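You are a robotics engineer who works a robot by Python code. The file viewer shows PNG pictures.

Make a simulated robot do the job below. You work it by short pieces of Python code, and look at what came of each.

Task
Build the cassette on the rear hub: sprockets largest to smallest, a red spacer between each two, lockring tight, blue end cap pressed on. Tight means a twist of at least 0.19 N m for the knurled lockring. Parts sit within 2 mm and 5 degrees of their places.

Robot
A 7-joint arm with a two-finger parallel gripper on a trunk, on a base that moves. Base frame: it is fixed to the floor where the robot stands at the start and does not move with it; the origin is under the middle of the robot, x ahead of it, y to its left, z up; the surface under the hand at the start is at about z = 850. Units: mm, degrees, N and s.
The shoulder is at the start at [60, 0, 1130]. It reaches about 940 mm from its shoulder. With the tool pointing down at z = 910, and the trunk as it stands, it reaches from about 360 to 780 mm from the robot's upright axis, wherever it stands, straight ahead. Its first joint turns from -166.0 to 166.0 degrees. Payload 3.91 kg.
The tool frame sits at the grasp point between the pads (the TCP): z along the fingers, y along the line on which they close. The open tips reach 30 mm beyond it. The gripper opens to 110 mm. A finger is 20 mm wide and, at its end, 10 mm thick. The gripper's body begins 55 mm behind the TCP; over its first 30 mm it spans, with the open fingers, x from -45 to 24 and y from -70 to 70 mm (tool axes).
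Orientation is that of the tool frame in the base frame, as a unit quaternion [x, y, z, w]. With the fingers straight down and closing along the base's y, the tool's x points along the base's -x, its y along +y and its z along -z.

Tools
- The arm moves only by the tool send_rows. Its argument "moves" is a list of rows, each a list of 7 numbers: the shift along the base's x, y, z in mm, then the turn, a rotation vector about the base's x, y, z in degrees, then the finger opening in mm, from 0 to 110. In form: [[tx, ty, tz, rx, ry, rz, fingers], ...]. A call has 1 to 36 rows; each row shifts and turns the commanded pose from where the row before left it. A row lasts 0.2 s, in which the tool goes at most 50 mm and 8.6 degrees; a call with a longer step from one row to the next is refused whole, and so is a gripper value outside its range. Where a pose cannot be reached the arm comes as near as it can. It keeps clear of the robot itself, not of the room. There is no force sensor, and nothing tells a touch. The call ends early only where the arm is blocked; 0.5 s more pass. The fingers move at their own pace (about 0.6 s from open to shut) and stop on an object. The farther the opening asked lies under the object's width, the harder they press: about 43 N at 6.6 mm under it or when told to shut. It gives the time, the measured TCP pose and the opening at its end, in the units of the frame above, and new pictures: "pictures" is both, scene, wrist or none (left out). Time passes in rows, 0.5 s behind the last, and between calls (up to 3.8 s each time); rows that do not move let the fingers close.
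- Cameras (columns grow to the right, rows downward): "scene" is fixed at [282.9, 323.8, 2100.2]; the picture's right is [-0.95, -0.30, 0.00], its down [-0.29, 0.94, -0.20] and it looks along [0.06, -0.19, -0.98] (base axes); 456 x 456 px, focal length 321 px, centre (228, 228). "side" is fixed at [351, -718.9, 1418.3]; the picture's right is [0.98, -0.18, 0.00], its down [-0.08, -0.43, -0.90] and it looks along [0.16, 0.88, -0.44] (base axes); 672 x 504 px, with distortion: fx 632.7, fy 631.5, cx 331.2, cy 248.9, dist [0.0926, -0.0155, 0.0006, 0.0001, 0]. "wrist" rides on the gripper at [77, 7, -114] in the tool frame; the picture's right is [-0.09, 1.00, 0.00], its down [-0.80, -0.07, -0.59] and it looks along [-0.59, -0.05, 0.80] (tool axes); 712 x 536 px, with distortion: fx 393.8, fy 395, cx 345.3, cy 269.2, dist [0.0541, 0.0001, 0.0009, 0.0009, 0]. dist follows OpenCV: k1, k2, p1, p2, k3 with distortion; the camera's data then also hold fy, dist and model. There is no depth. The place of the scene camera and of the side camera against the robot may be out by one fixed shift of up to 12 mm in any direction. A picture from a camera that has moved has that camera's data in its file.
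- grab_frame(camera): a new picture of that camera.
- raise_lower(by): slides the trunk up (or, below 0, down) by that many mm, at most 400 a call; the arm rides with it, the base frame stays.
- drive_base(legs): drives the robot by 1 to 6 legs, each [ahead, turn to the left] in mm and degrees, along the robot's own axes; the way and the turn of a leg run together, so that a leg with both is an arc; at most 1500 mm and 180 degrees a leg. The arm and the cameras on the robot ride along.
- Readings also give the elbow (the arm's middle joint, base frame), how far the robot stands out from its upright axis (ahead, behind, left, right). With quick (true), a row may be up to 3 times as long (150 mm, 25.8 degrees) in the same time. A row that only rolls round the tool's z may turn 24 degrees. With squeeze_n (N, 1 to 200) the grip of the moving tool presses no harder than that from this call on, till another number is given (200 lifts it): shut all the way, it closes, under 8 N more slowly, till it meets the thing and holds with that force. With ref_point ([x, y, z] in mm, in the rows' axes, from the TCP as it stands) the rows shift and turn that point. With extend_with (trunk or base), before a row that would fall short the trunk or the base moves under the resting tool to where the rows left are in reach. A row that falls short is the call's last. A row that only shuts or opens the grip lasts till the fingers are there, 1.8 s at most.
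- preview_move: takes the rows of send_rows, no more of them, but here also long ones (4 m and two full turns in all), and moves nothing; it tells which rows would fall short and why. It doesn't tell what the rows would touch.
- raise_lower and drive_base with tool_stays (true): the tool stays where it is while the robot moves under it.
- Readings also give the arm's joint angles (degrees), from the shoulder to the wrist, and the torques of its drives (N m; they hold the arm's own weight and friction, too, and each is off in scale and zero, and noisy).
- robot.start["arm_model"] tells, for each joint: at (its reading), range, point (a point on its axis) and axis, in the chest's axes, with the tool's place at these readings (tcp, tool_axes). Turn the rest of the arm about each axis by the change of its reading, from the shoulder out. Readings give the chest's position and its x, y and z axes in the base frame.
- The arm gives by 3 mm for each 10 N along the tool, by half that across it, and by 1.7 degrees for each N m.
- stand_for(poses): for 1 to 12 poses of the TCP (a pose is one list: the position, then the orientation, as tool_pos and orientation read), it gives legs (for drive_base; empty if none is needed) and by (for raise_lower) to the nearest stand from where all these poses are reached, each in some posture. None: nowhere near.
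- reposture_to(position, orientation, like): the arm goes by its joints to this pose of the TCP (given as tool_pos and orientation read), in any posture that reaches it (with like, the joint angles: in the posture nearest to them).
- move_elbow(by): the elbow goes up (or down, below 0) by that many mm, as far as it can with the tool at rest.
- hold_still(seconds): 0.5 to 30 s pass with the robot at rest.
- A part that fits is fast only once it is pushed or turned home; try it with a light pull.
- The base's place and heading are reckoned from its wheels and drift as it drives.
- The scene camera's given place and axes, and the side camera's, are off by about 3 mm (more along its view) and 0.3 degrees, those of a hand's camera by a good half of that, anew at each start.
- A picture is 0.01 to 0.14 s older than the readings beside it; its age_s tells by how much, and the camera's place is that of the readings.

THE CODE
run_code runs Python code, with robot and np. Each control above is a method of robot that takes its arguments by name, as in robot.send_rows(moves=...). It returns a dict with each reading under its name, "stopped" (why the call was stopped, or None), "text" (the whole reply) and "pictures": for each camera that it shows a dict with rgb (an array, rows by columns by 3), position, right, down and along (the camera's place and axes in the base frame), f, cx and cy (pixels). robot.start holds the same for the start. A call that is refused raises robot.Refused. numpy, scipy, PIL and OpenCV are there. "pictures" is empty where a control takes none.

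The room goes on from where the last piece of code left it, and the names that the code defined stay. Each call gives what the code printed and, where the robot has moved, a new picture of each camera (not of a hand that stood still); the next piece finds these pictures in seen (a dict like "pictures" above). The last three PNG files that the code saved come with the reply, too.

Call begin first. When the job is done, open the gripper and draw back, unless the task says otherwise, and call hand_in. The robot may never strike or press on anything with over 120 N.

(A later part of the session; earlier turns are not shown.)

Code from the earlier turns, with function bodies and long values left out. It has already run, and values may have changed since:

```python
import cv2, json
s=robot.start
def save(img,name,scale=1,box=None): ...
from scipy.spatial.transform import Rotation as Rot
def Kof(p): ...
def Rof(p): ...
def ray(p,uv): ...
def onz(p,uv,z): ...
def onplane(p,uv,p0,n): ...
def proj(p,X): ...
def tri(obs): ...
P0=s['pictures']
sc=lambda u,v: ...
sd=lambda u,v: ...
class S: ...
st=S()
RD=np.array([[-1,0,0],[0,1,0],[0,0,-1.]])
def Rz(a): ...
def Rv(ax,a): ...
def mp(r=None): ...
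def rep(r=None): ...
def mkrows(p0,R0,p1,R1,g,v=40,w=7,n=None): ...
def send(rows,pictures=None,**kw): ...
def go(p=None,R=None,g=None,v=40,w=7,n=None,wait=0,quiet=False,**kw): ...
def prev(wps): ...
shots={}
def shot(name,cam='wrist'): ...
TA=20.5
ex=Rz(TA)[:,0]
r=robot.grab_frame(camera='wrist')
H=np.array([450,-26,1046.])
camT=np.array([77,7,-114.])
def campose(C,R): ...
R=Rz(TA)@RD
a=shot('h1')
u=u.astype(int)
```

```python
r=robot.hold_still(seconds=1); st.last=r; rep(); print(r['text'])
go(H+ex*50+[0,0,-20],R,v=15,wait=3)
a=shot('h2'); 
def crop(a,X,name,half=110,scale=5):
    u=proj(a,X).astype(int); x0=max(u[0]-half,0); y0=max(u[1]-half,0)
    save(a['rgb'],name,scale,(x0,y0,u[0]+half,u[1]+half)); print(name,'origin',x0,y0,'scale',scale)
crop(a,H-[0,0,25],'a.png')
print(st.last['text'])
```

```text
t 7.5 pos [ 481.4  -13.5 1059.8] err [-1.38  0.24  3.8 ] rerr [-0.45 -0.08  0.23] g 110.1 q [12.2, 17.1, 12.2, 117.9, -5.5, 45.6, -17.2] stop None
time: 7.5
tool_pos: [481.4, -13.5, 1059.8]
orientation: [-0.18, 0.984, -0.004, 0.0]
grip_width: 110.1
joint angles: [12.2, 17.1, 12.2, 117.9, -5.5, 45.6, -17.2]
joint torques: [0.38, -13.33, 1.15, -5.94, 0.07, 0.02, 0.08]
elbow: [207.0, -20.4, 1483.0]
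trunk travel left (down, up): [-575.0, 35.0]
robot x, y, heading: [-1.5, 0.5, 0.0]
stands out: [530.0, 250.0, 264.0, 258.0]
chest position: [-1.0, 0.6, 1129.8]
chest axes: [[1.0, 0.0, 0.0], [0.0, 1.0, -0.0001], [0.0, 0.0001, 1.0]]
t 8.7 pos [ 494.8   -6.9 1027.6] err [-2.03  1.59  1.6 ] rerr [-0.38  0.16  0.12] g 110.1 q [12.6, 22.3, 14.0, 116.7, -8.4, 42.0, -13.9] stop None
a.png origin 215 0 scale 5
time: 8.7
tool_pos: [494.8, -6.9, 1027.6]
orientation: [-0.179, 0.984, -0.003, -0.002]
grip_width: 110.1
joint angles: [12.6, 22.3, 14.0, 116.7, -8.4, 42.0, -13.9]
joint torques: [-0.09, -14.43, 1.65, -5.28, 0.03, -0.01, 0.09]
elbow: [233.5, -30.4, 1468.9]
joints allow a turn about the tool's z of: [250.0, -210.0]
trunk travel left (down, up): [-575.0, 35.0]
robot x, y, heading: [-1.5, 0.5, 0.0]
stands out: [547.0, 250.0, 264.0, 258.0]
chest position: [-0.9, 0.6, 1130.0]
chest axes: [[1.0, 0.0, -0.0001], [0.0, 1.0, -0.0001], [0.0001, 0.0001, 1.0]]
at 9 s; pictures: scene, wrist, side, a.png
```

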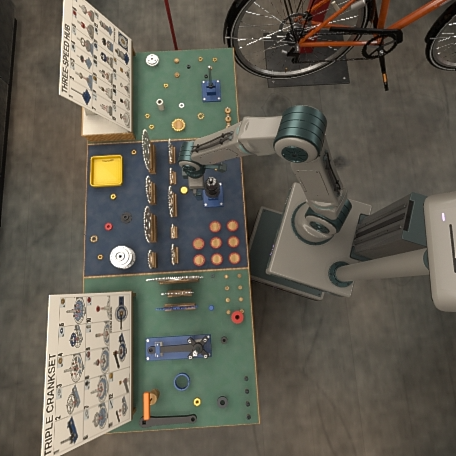

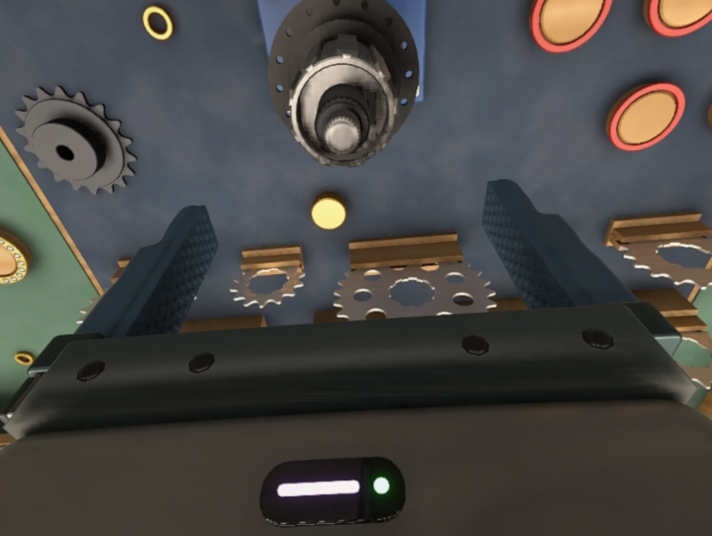

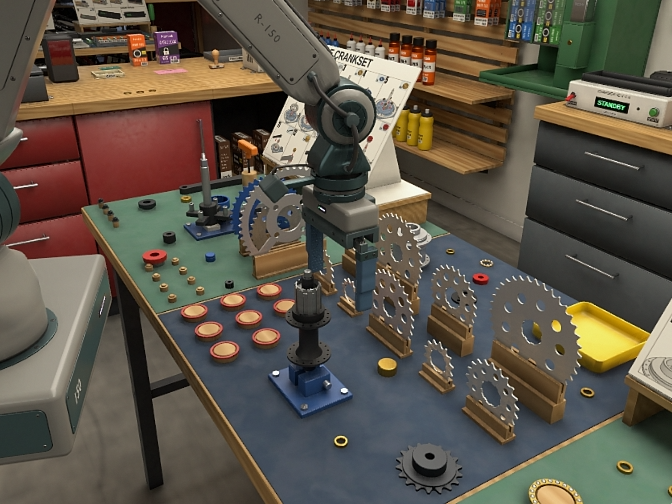

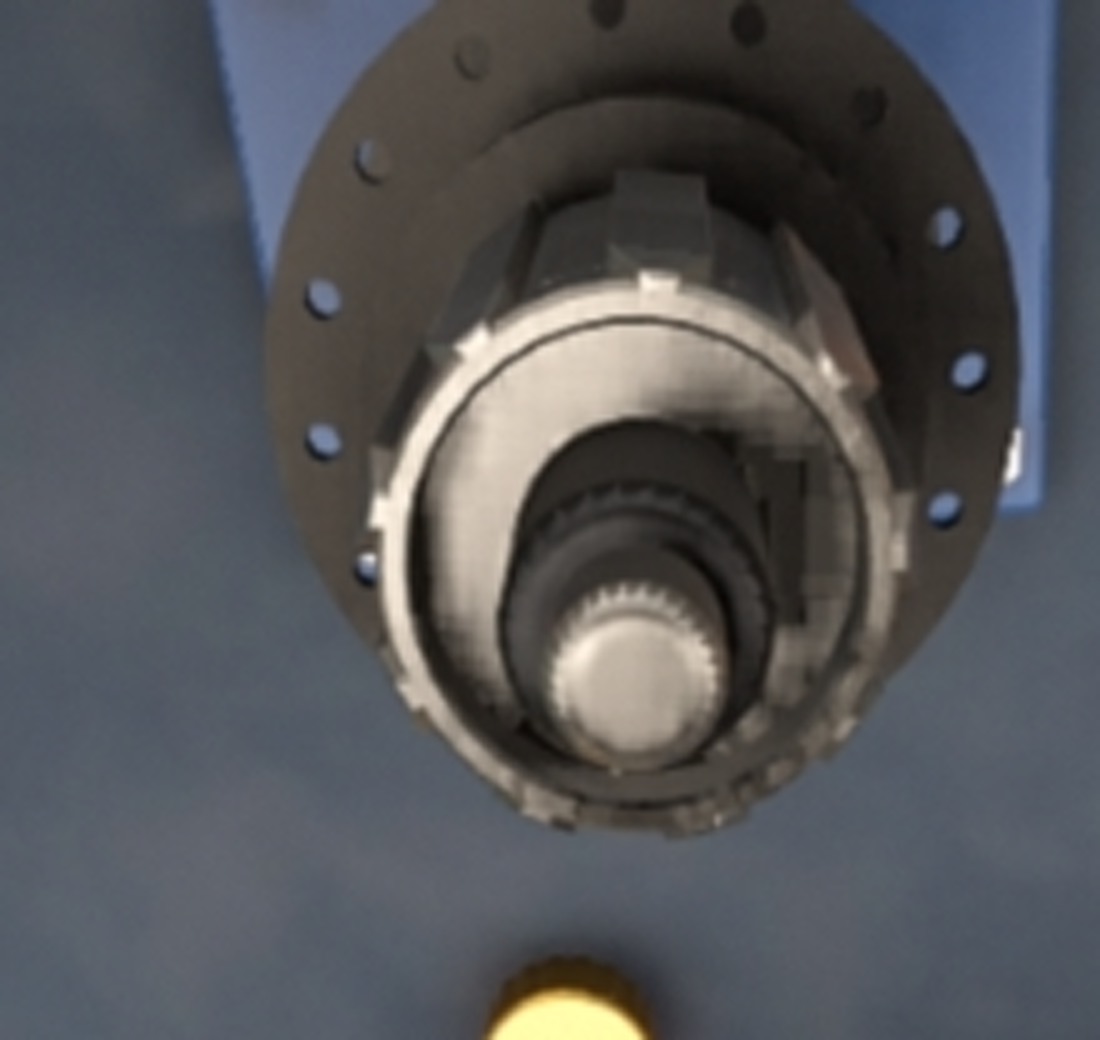

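```python
go(H+ex*40+[0,0,30],R,v=15,wait=1)
for d in [(0,0,-1),(0,0,-1),(0,0,-1),(0,0,1),(0,0,1),(0,0,1),(1,0,0),(1,0,0),(-1,0,0),(-1,0,0),(0,.5,0),(0,.5,0),(0,-.5,0),(0,-.5,0),(0,0,0)]:
    p0=mp()[0]; r=go(st.p+d,quiet=True); print(d, mp()[0]-p0, mp()[0]-st.p, r['orientation'])
```

```text
t 10.1 pos [ 487.7  -11.2 1078.2] err [0.23 0.79 2.2 ] rerr [-0.38  0.16  0.23] g 110.1 q [14.3, 16.2, 14.9, 115.6, -5.9, 49.0, -16.6] stop None
(0, 0, -1) [-0.3 -0.2 -0.9] [-0.07  0.59  2.3 ] [-0.18, 0.984, -0.003, -0.002]
(0, 0, -1) [ 0.3  0.3 -2.5] [0.23 0.89 0.8 ] [-0.18, 0.984, -0.003, -0.002]
(0, 0, -1) [ 0.9 -0.1 -1.5] [1.13 0.79 0.3 ] [-0.178, 0.984, -0.003, -0.001]
(0, 0, 1) [0.2 0.7 0.6] [ 1.33  1.49 -0.1 ] [-0.178, 0.984, -0.004, -0.002]
(0, 0, 1) [ 0.4 -0.8  1.4] [1.73 0.69 0.3 ] [-0.178, 0.984, -0.004, -0.002]
(0, 0, 1) [-1.  -0.3  1.7] [0.73 0.39 1.  ] [-0.178, 0.984, -0.003, -0.001]
(1, 0, 0) [ 1.1  0.8 -0.4] [0.83 1.19 0.6 ] [-0.178, 0.984, -0.003, -0.002]
(1, 0, 0) [ 1.7  0.3 -0.2] [1.53 1.49 0.4 ] [-0.178, 0.984, -0.002, -0.002]
(-1, 0, 0) [-1.4 -0.4 -0.2] [1.13 1.09 0.2 ] [-0.179, 0.984, -0.002, -0.001]
(-1, 0, 0) [-0.5  0.4  0.5] [1.63 1.49 0.7 ] [-0.178, 0.984, -0.004, -0.002]
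(0, 0.5, 0) [ 0.2  0.  -0.1] [1.83 0.99 0.6 ] [-0.179, 0.984, -0.003, -0.001]
(0, 0.5, 0) [0. 0. 0.] [1.83 0.49 0.6 ] [-0.179, 0.984, -0.003, -0.001]
(0, -0.5, 0) [-1.6  0.   0.3] [0.23 0.99 0.9 ] [-0.179, 0.984, -0.003, -0.001]
(0, -0.5, 0) [-0.1  0.5 -0.2] [0.13 1.99 0.7 ] [-0.179, 0.984, -0.003, -0.001]
(0, 0, 0) [0.1 0.  0. ] [0.23 1.99 0.7 ] [-0.179, 0.984, -0.003, -0.001]
at 17 s; pictures: scene, wrist, side
```

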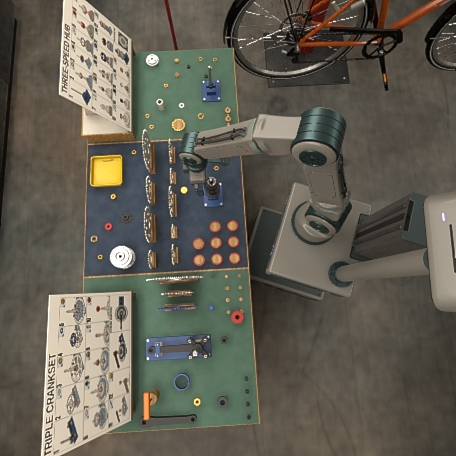

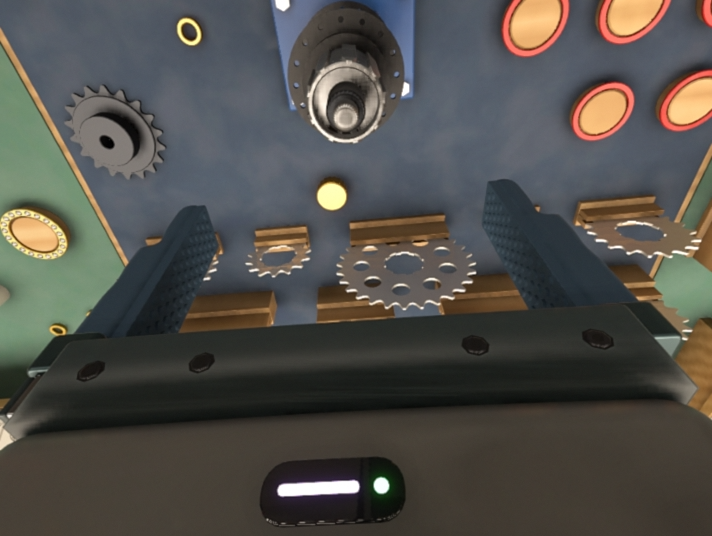

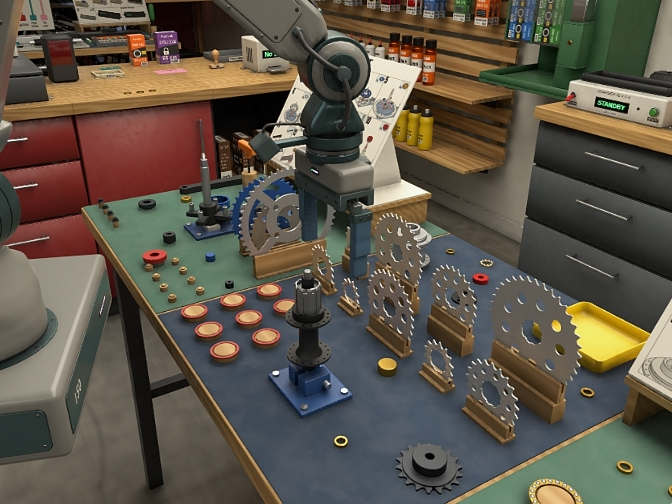

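```python
go([480,-100,1130],R,wait=0)
go([485,-240,1100],R,wait=0)
L=np.array([453,-255,902.])
go(L+ex*10+[0,0,70],R,v=25,wait=2)
a=shot('l1'); save(a['rgb'],'a.png',2); crop(a,L,'b.png',90,6)
```

```text
t 17.9 pos [ 479.7  -99.2 1132.8] err [-0.3  0.8  2.8] rerr [-0.23 -0.04  0.12] g 110.1 q [23.4, 12.1, 11.5, 110.8, -3.1, 57.4, -31.0] stop None
t 19.2 pos [ 485.1 -240.4 1100.5] err [ 0.1 -0.4  0.5] rerr [-0.    0.    0.01] g 110.1 q [34.3, 21.9, 6.1, 102.1, -2.8, 56.2, -47.6] stop None
t 21.0 pos [ 460.6 -249.6  972.9] err [-1.77  1.9   0.9 ] rerr [-0.11 -0.02  0.01] g 110.1 q [35.6, 31.6, 4.6, 111.4, -4.2, 37.1, -48.8] stop None
b.png origin 248 63 scale 6
at 21 s; pictures: scene, wrist, side, a.png, b.png
```

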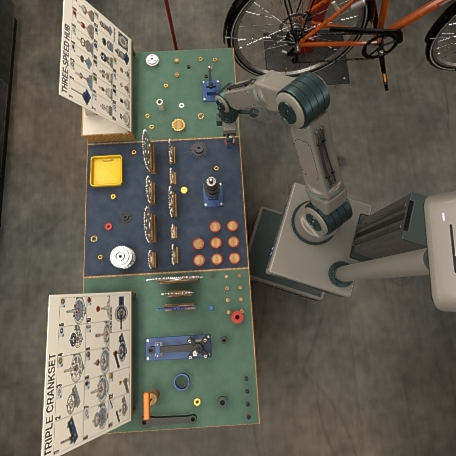

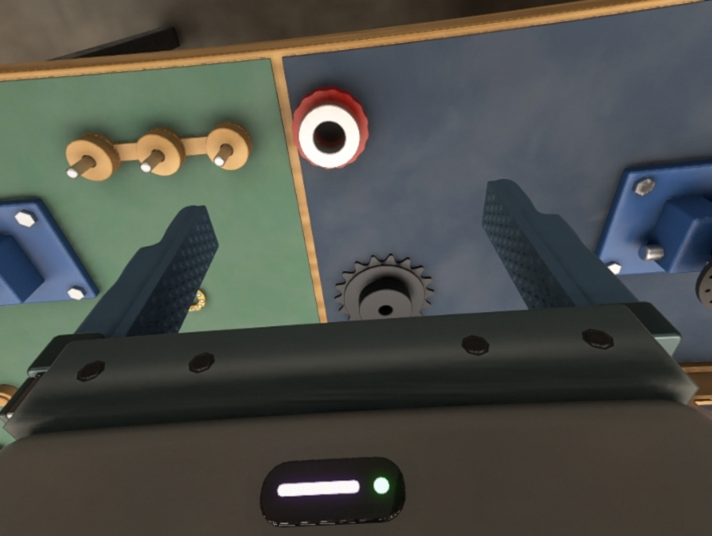

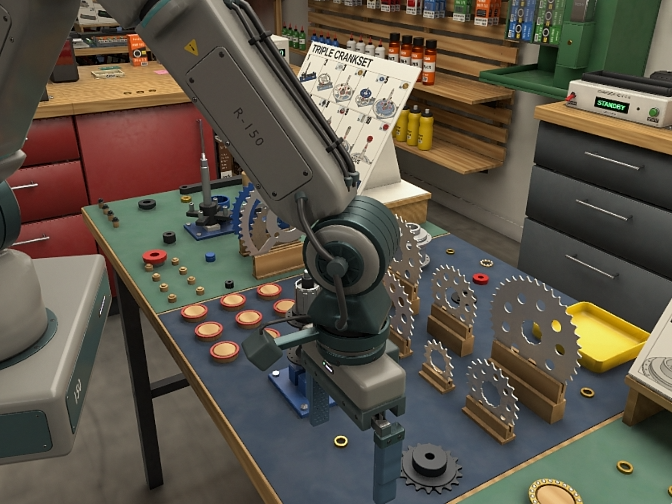

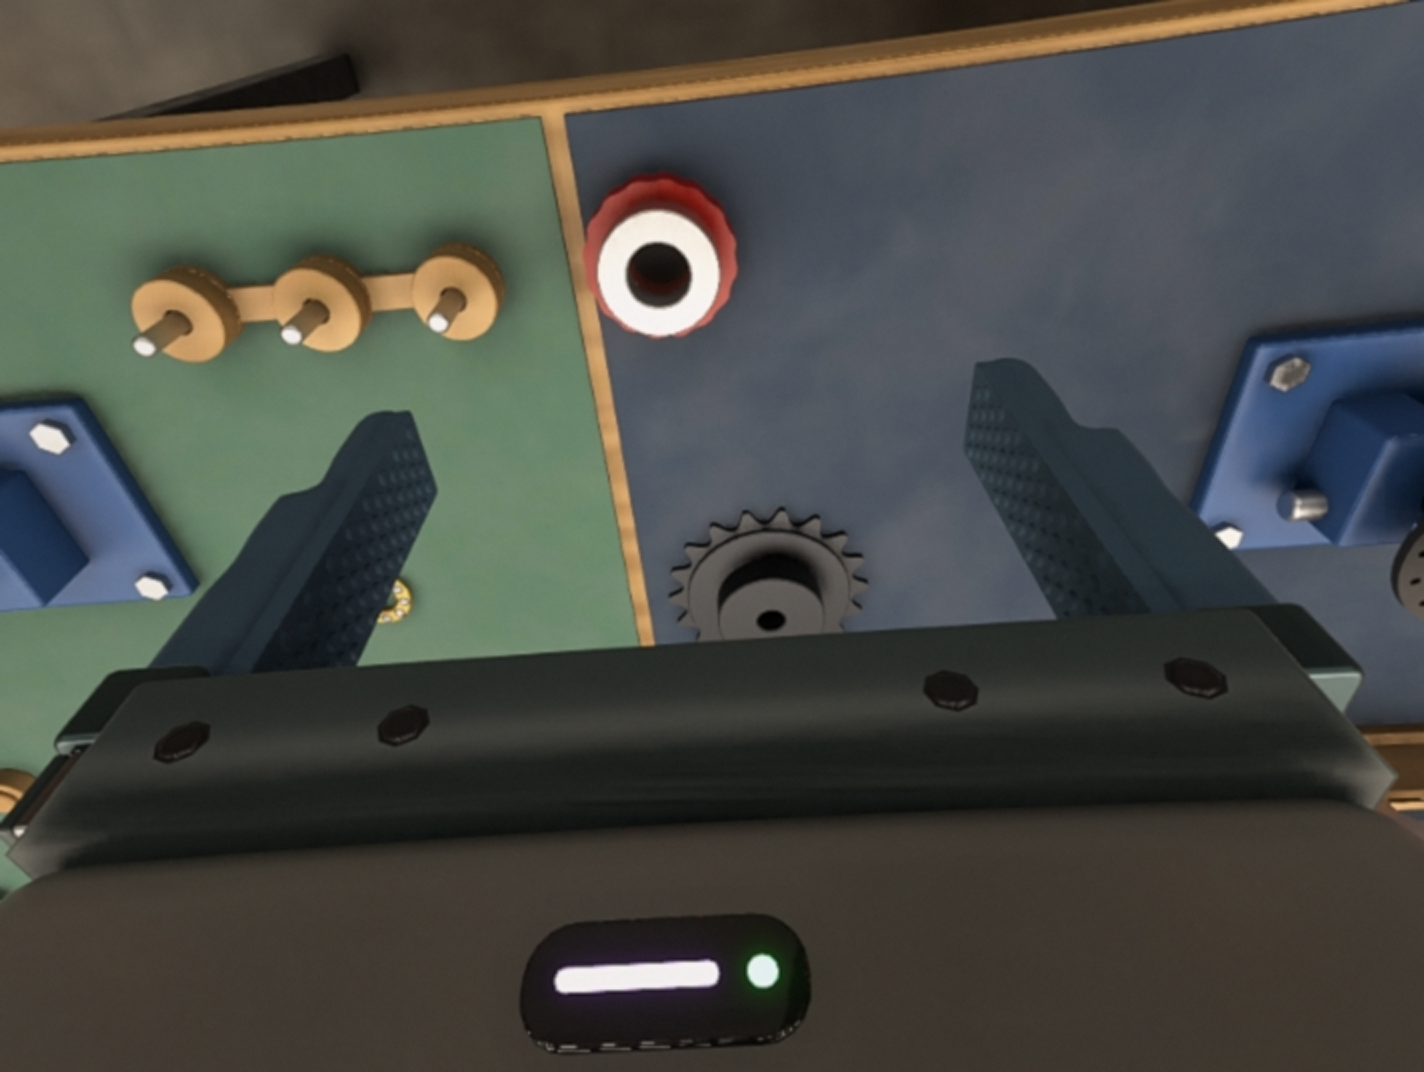

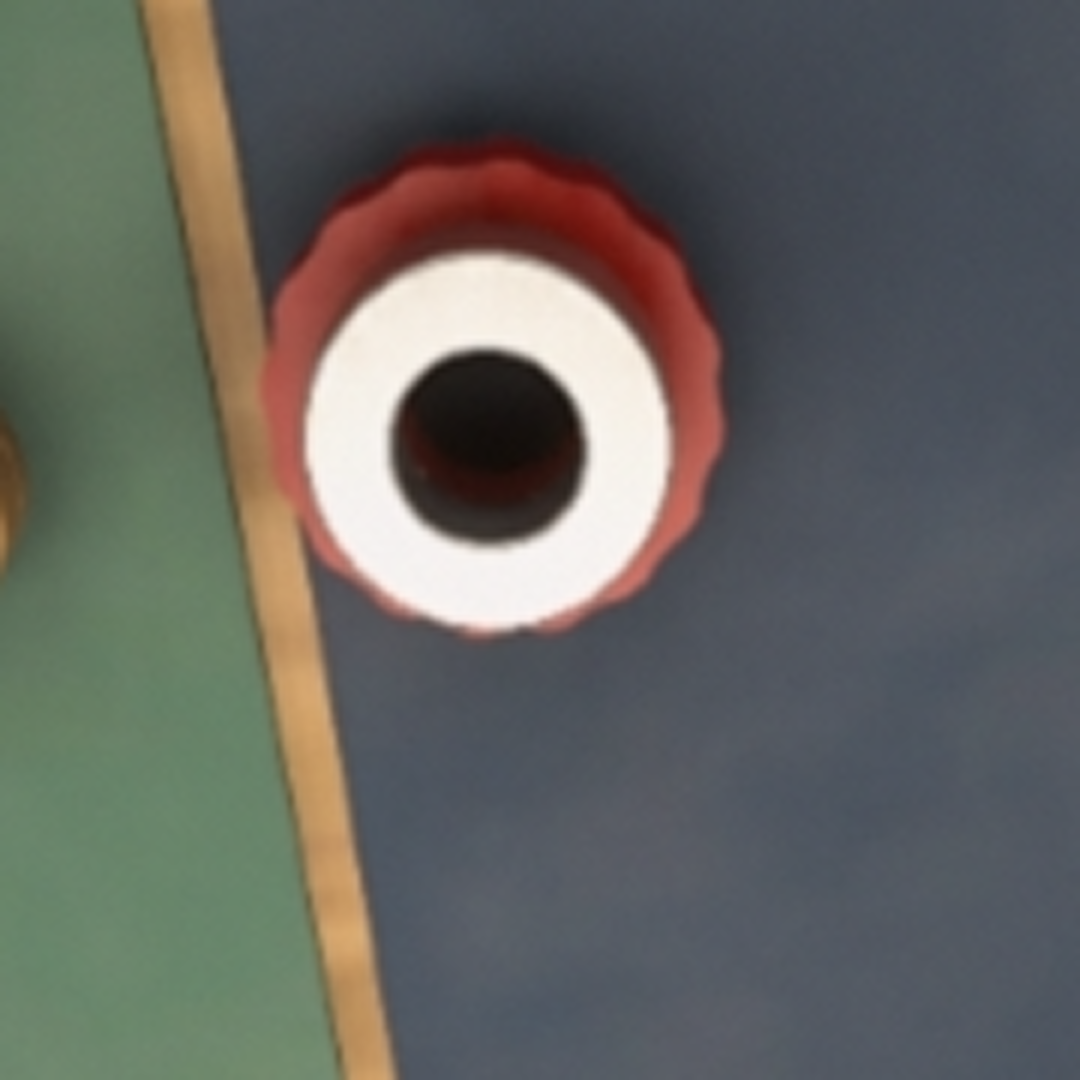

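```python
go(L+ex*(-35)+[0,0,45],R,v=25,wait=1)
a=shot('l2'); crop(a,L,'a.png',90,6)
go([450,-240,1130],R)
go([380,150,1130],R)
print(onz(P0['scene'],[(633/3,923/3),(712/3,950/3)],880))
go([330,370,1100],R,wait=1)
a=shot('c1'); save(a['rgb'],'b.png',2)
```

```text
t 22.1 pos [ 419.9 -265.4  948.3] err [-0.32  1.86  1.3 ] rerr [-0.11 -0.02  0.01] g 110.1 q [39.9, 32.0, 4.3, 116.9, -4.6, 31.2, -52.8] stop None
a.png origin 258 169 scale 6
t 23.5 pos [ 448.6 -237.3 1132. ] err [-1.4  2.7  2. ] rerr [-0.11 -0.02  0.01] g 110.1 q [36.7, 15.3, 6.4, 106.1, -2.2, 58.5, -50.0] stop None
t 26.1 pos [ 379.   151.7 1130.2] err [-1.   1.7  0.2] rerr [-0.34 -0.06  0.01] g 110.1 q [4.1, 1.6, 30.3, 124.4, -1.3, 54.3, 6.5] stop None
[[326.34 395.26 880.  ]
 [224.05 396.84 880.  ]]
t 27.9 pos [ 330.   368.3 1100.4] err [ 0.  -1.7  0.4] rerr [-0.25  0.07 -0.11] g 110.1 q [-21.2, 22.0, 40.2, 108.2, -17.1, 56.1, 48.7] stop None
at 28 s; pictures: scene, wrist, side, a.png, b.png
```

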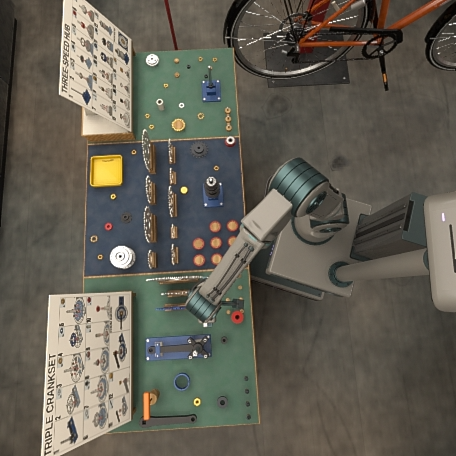

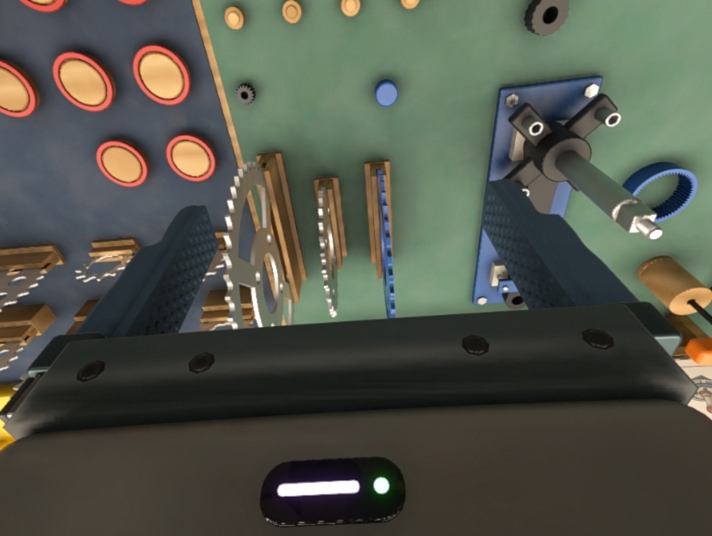

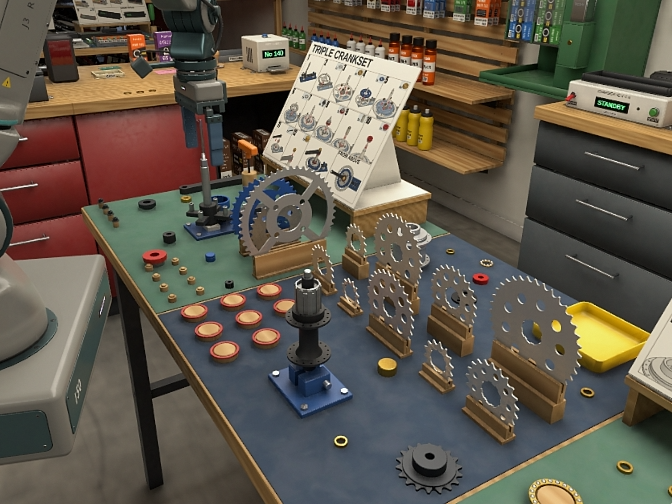

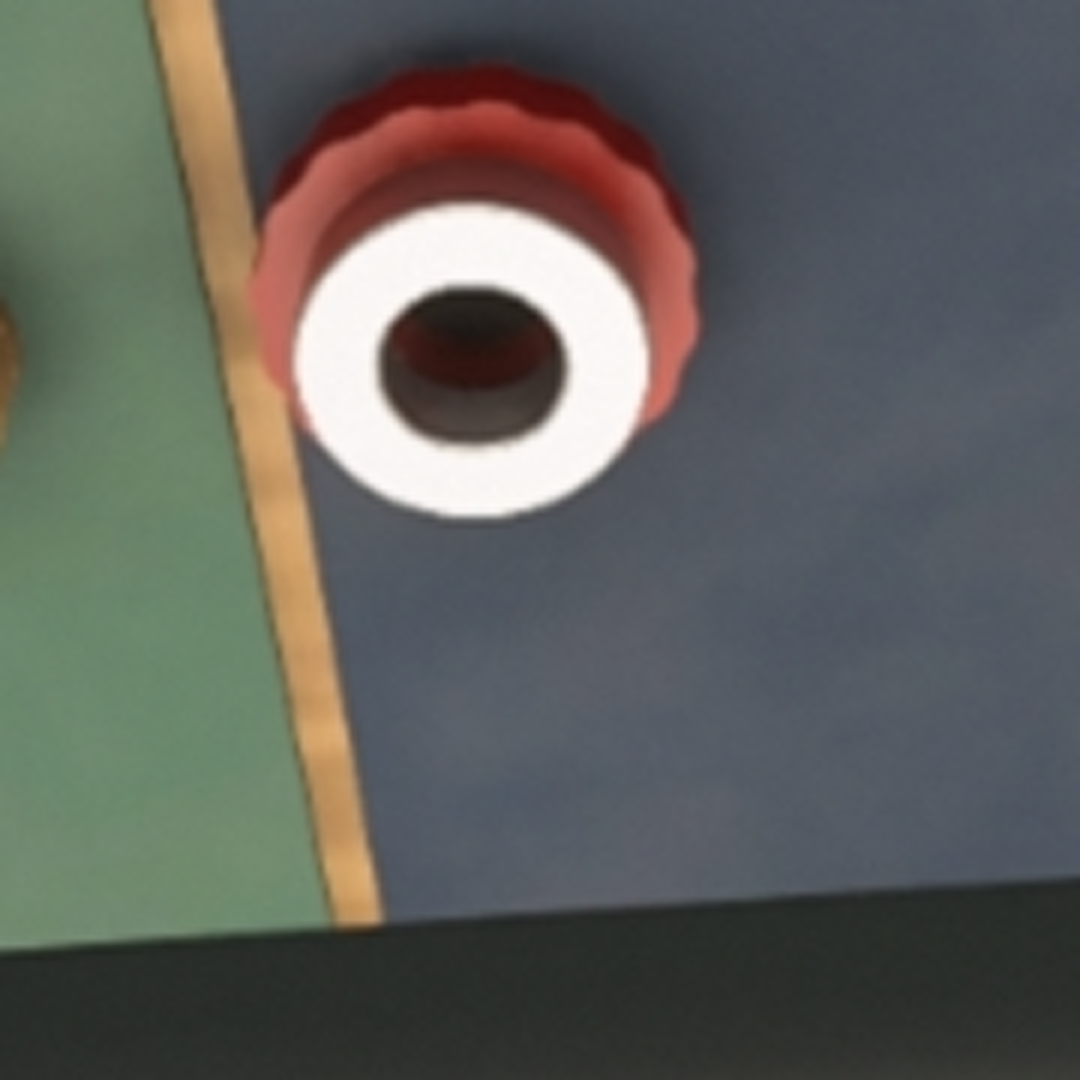

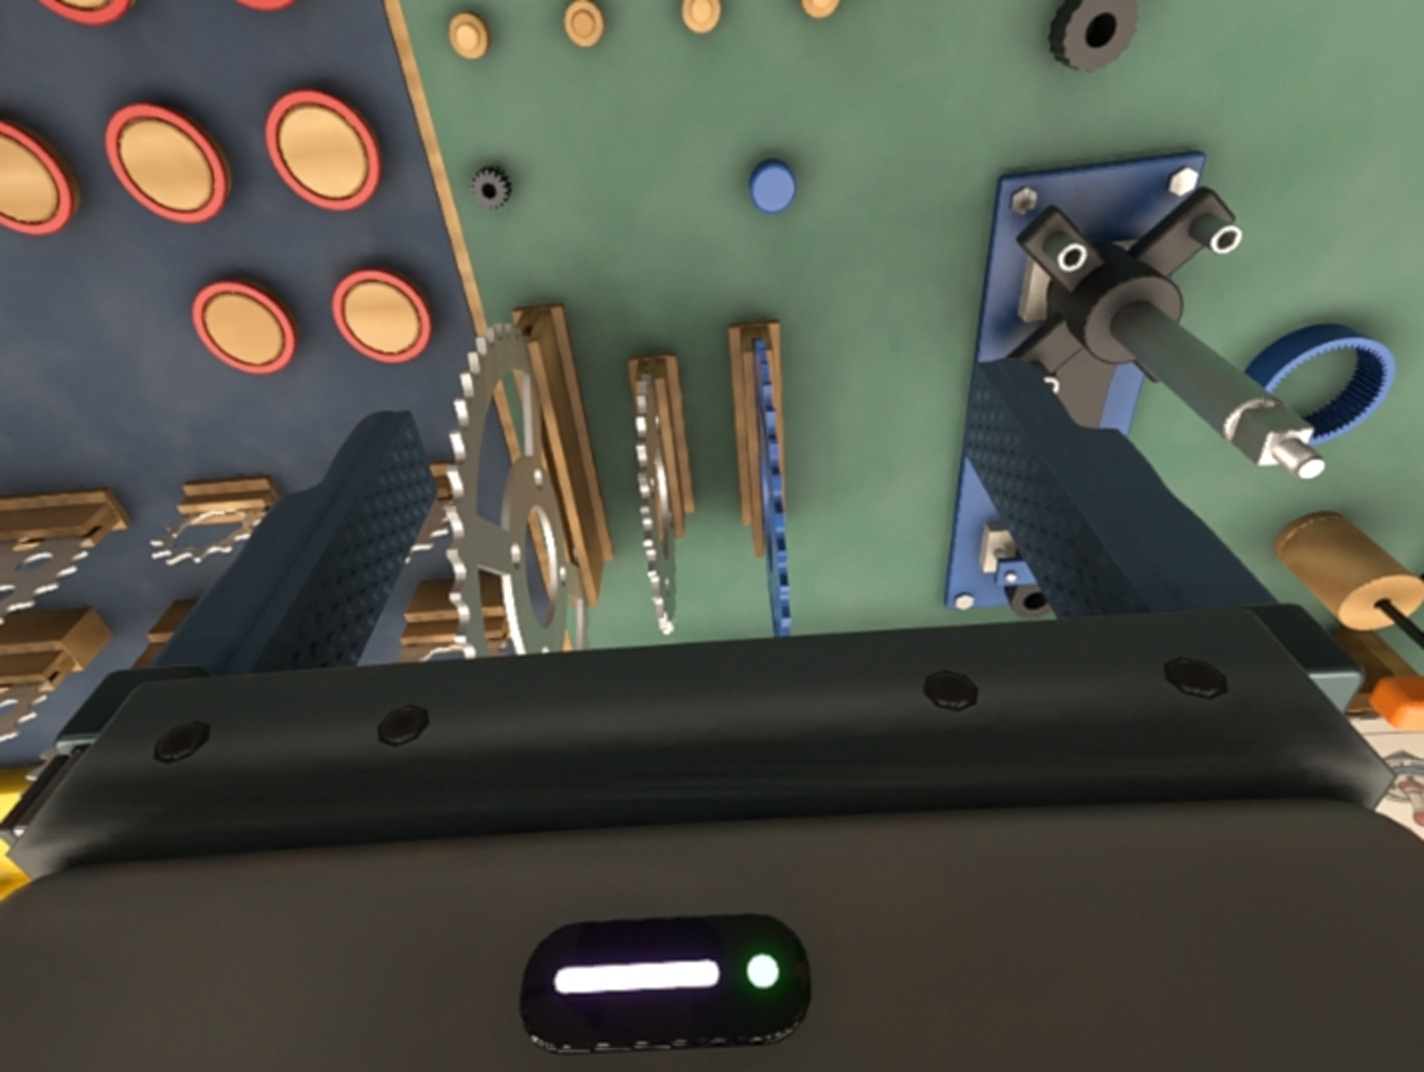

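```python
a=shots['c1']
print('spindle',tri([(a,(655,232)),(P0['side'],(203,155))]))
print('cap',tri([(a,(386.5,93.5)),(P0['scene'],(633/3-.33,923/3-.33)),(shots['s2'],(581,32))]))
print('lock',tri([(shots['l1'],(248+488/6-.42,63+443/6-.42)),(shots['l2'],(258+472/6-.42,169+363/6-.42))]))
go([250,380,1060],R,wait=1)
a=shot('c2'); save(a['rgb'],'a.png',2)
save(seen['side']['rgb'],'b.png',6,(260,30,430,215))
```

```text
spindle (array([ 317.97,  534.55, 1028.82]), [array([ 0.7, -3.4]), array([ 0.8, -0.5])])
cap (array([324.26, 397.71, 865.15]), [array([-3.6,  1.8]), array([0.9, 1. ]), array([-1.4,  2.6])])
lock (array([ 458.16, -260.08,  866.62]), [array([-0.8,  0.1]), array([ 0.7, -0.1])])
t 29.1 pos [ 248.   381.7 1058.7] err [-2.   1.7 -1.3] rerr [-0.11 -0.02  0.01] g 110.1 q [-29.9, 21.4, 40.2, 117.1, -18.6, 48.0, 60.4] stop None
at 29 s; pictures: scene, wrist, side, a.png, b.png
```

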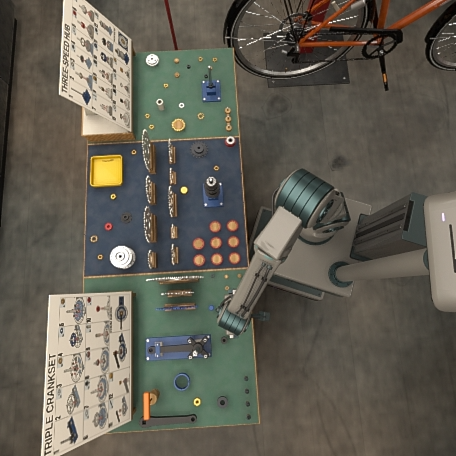

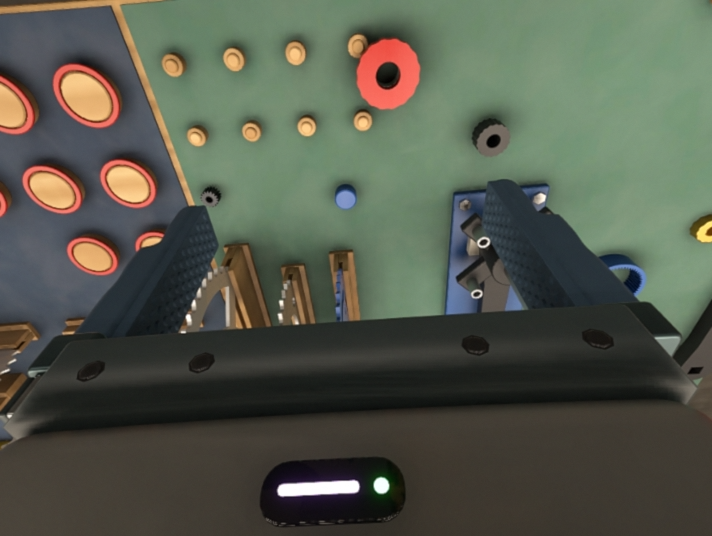

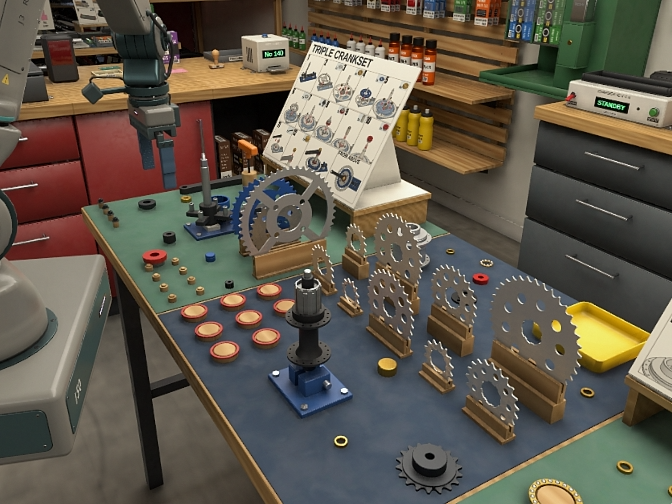

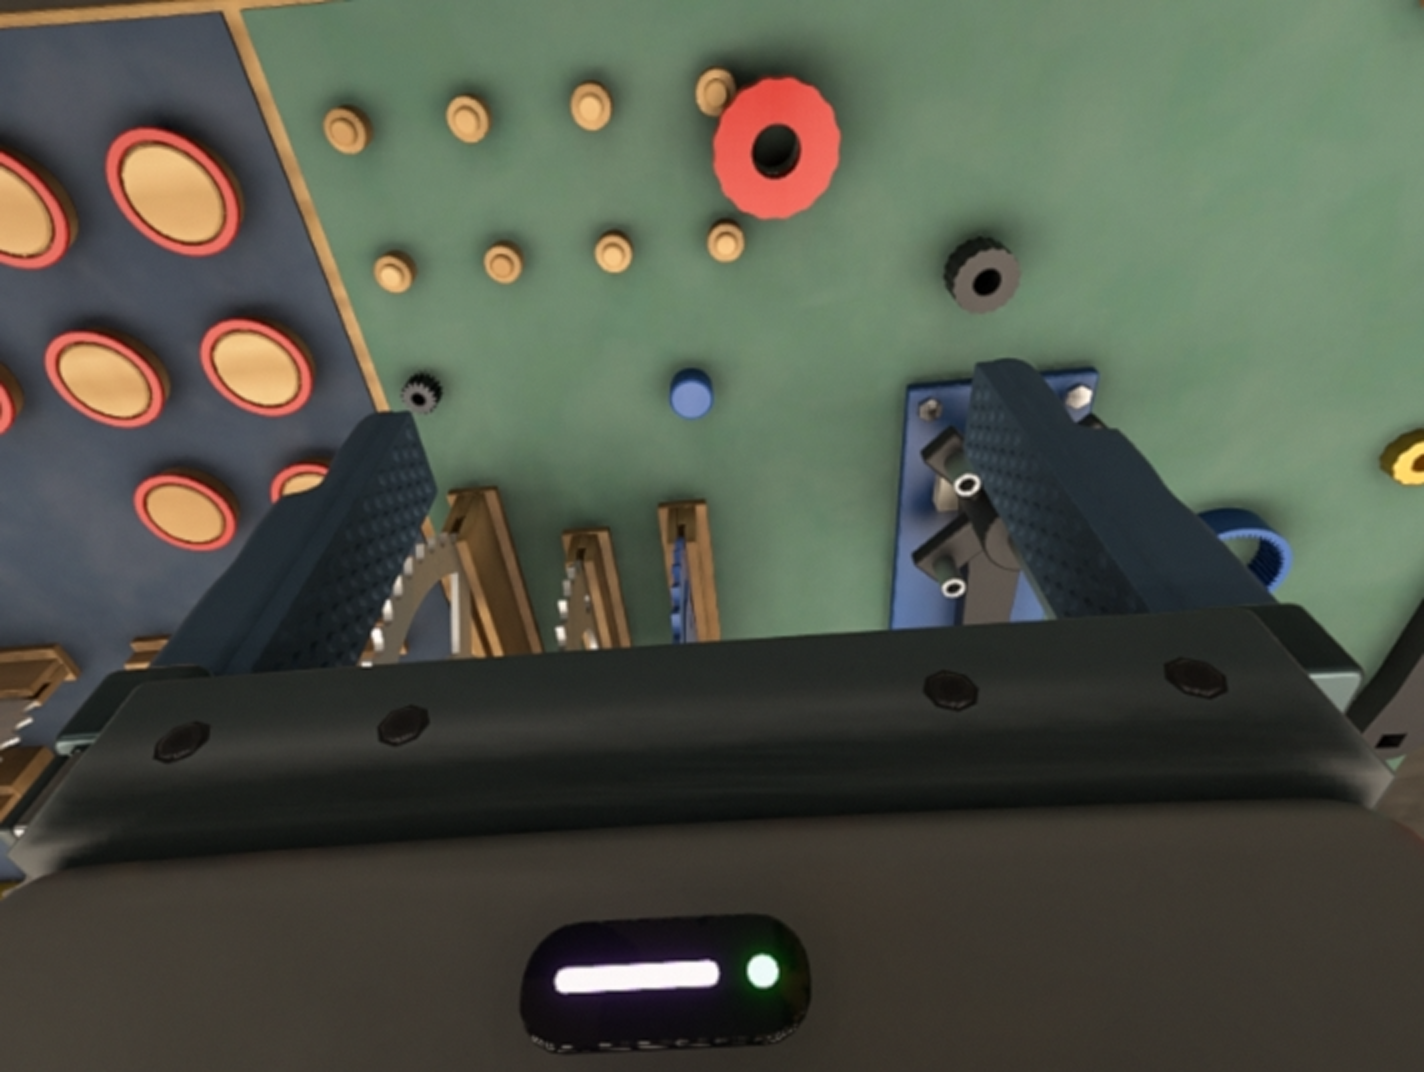

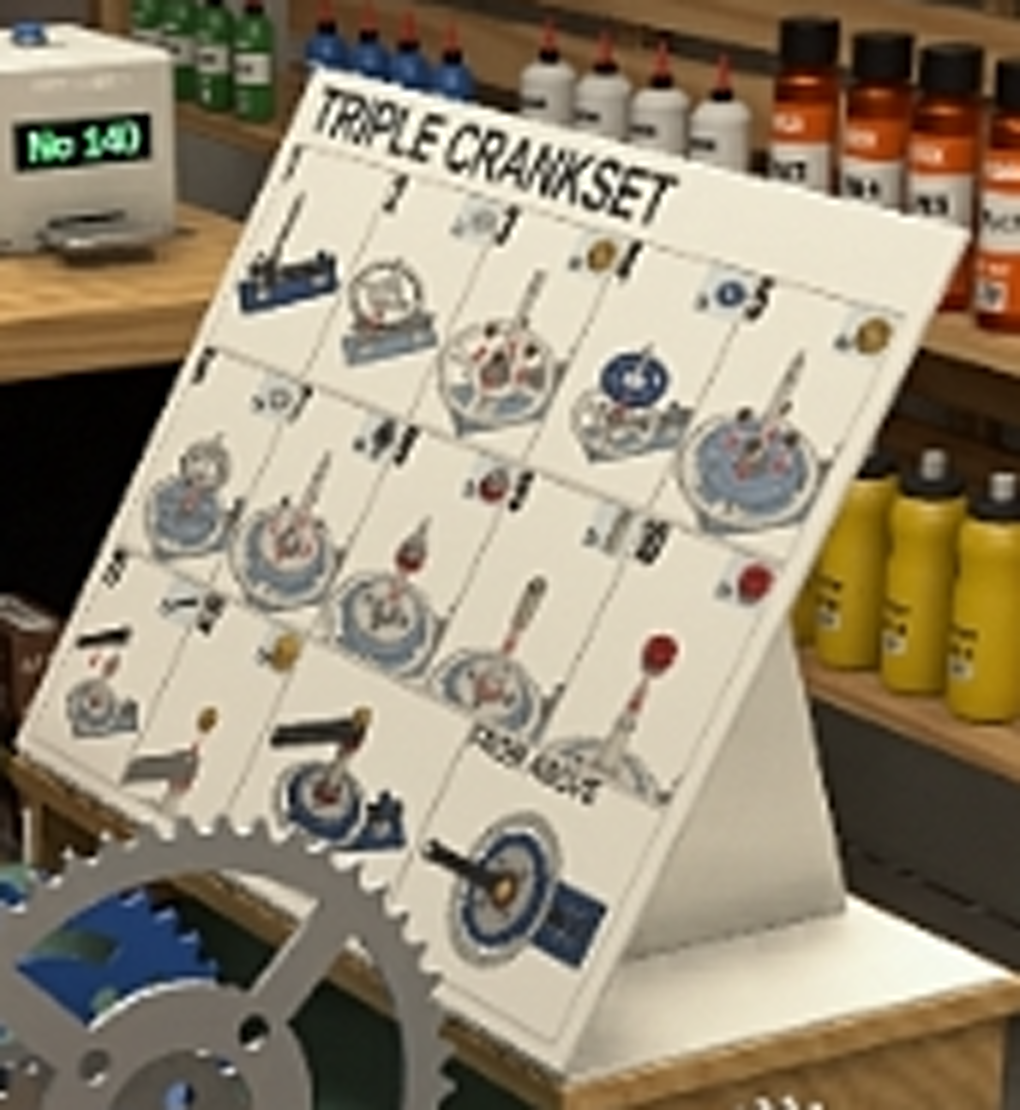

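```python
G=onz(P0['scene'],(667/3-.33,1205/3-.33),865); print(G)
print(onz(P0['scene'],(672/3-.33,1019/3-.33),865))
print(prev([([250,380,1150],R),([G[0]+10,G[1],1150],R),([G[0]+10,G[1],1000],R)]))
```

```text
[189.95 691.07 865.  ]
[247.55 489.64 865.  ]
would fall short: row 5 (row 5: the arm is stretched; short by 8.0 mm and 0.0 degrees; another posture of the arm reaches the last pose; with extend_with the robot looks for a place from which the rows are in reach)
at 29 s; pictures: scene, wrist, side
```

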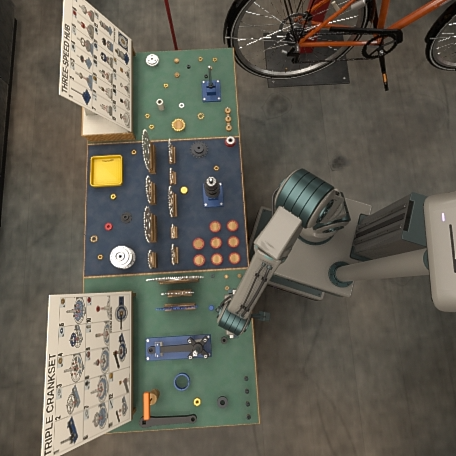

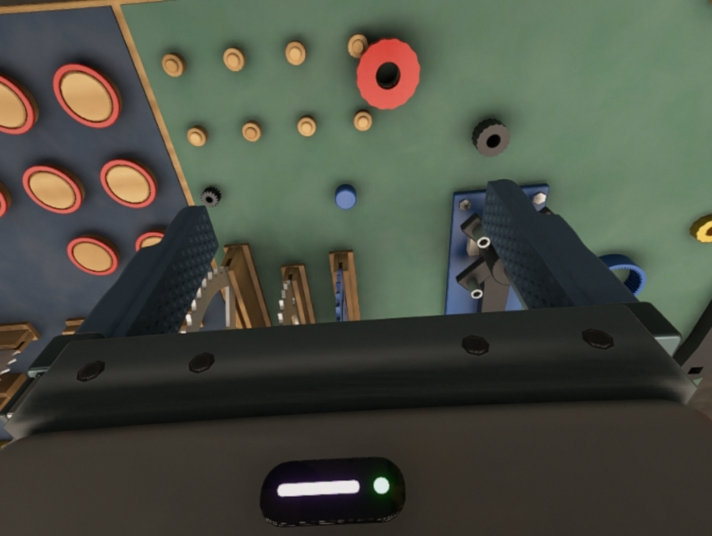

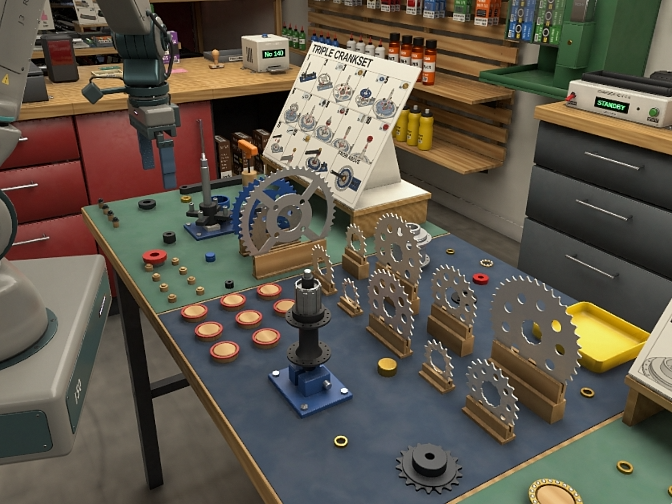

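```python
AM=s['arm_model']; Q0=np.array(AM['at']); AP=np.array(AM['point']); AX=np.array(AM['axis']); AX/=np.linalg.norm(AX,axis=1)[:,None]; QR=np.array(AM['range'])
TA0=np.array(AM['tool_axes']).T; TP0=np.array(AM['tcp'])
def chest(r=None):
    r=r or st.last
    return np.array(r['chest position']),np.array(r['chest axes']).T
def fk(q,ch=None,full=False):
    cp,cR=ch or chest()
    Rr=np.eye(3); t=np.zeros(3); pts=[];axs=[]
    for i in range(7):
        pts.append(Rr@AP[i]+t); axs.append(Rr@AX[i])
        Ri=Rot.from_rotvec(AX[i]*np.radians(q[i]-Q0[i])).as_matrix()
        t=t+Rr@(AP[i]-Ri@AP[i]); Rr=Rr@Ri
    p=cR@(Rr@TP0+t)+cp; Rt=cR@Rr@TA0
    if full: return p,Rt,np.array(pts)@cR.T+cp,np.array(axs)@cR.T
    return p,Rt
print(fk(st.last['joint angles'])[0],st.last['tool_pos'])
print(fk(np.zeros(7),full=True))
R2=Rz(70)@RD
go([190,480,1100],Rz(50)@RD)
go([175,620,1050],R2,wait=1)
a=shot('g1'); save(a['rgb'],'a.png',2); crop(a,G,'b.png',70,7)
```

```text
[ 247.32  381.15 1059.3 ] [248.0, 381.7, 1058.7]
(array([  58.76,    0.97, 2064.85]), array([[ 1.,  0., -0.],
       [-0.,  1.,  0.],
       [ 0., -0.,  1.]]), array([[  58.92,    0.75,  969.91],
       [  58.9 ,    0.8 , 1129.91],
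       [  58.86,    0.8 , 1243.89],
       [  96.61,    0.81, 1509.85],
       [  58.79,    0.9 , 1621.88],
       [  58.76,    0.96, 1859.85],
       [  58.76,    0.96, 1929.85]]), array([[ 0., -0., -1.],
       [-0.,  1., -0.],
       [-0.,  0.,  1.],
       [-0.,  1., -0.],
       [-0.,  0.,  1.],
       [ 0.,  1., -0.],
       [-0.,  0.,  1.]]))
t 30.6 pos [ 188.4  483.2 1102.5] err [-1.6  3.2  2.5] rerr [-0.21 -0.1   0.05] g 110.1 q [-40.2, 30.5, 47.4, 99.3, -25.3, 61.7, 46.1] stop None
t 32.0 pos [ 171.7  621.3 1052. ] err [-3.3  1.3  2. ] rerr [-0.22 -0.29 -0.27] g 110.1 q [-56.6, 53.1, 45.2, 69.1, -36.9, 72.0, 31.2] stop None
b.png origin 292 127 scale 7
at 32 s; pictures: scene, wrist, side, a.png, b.png
```

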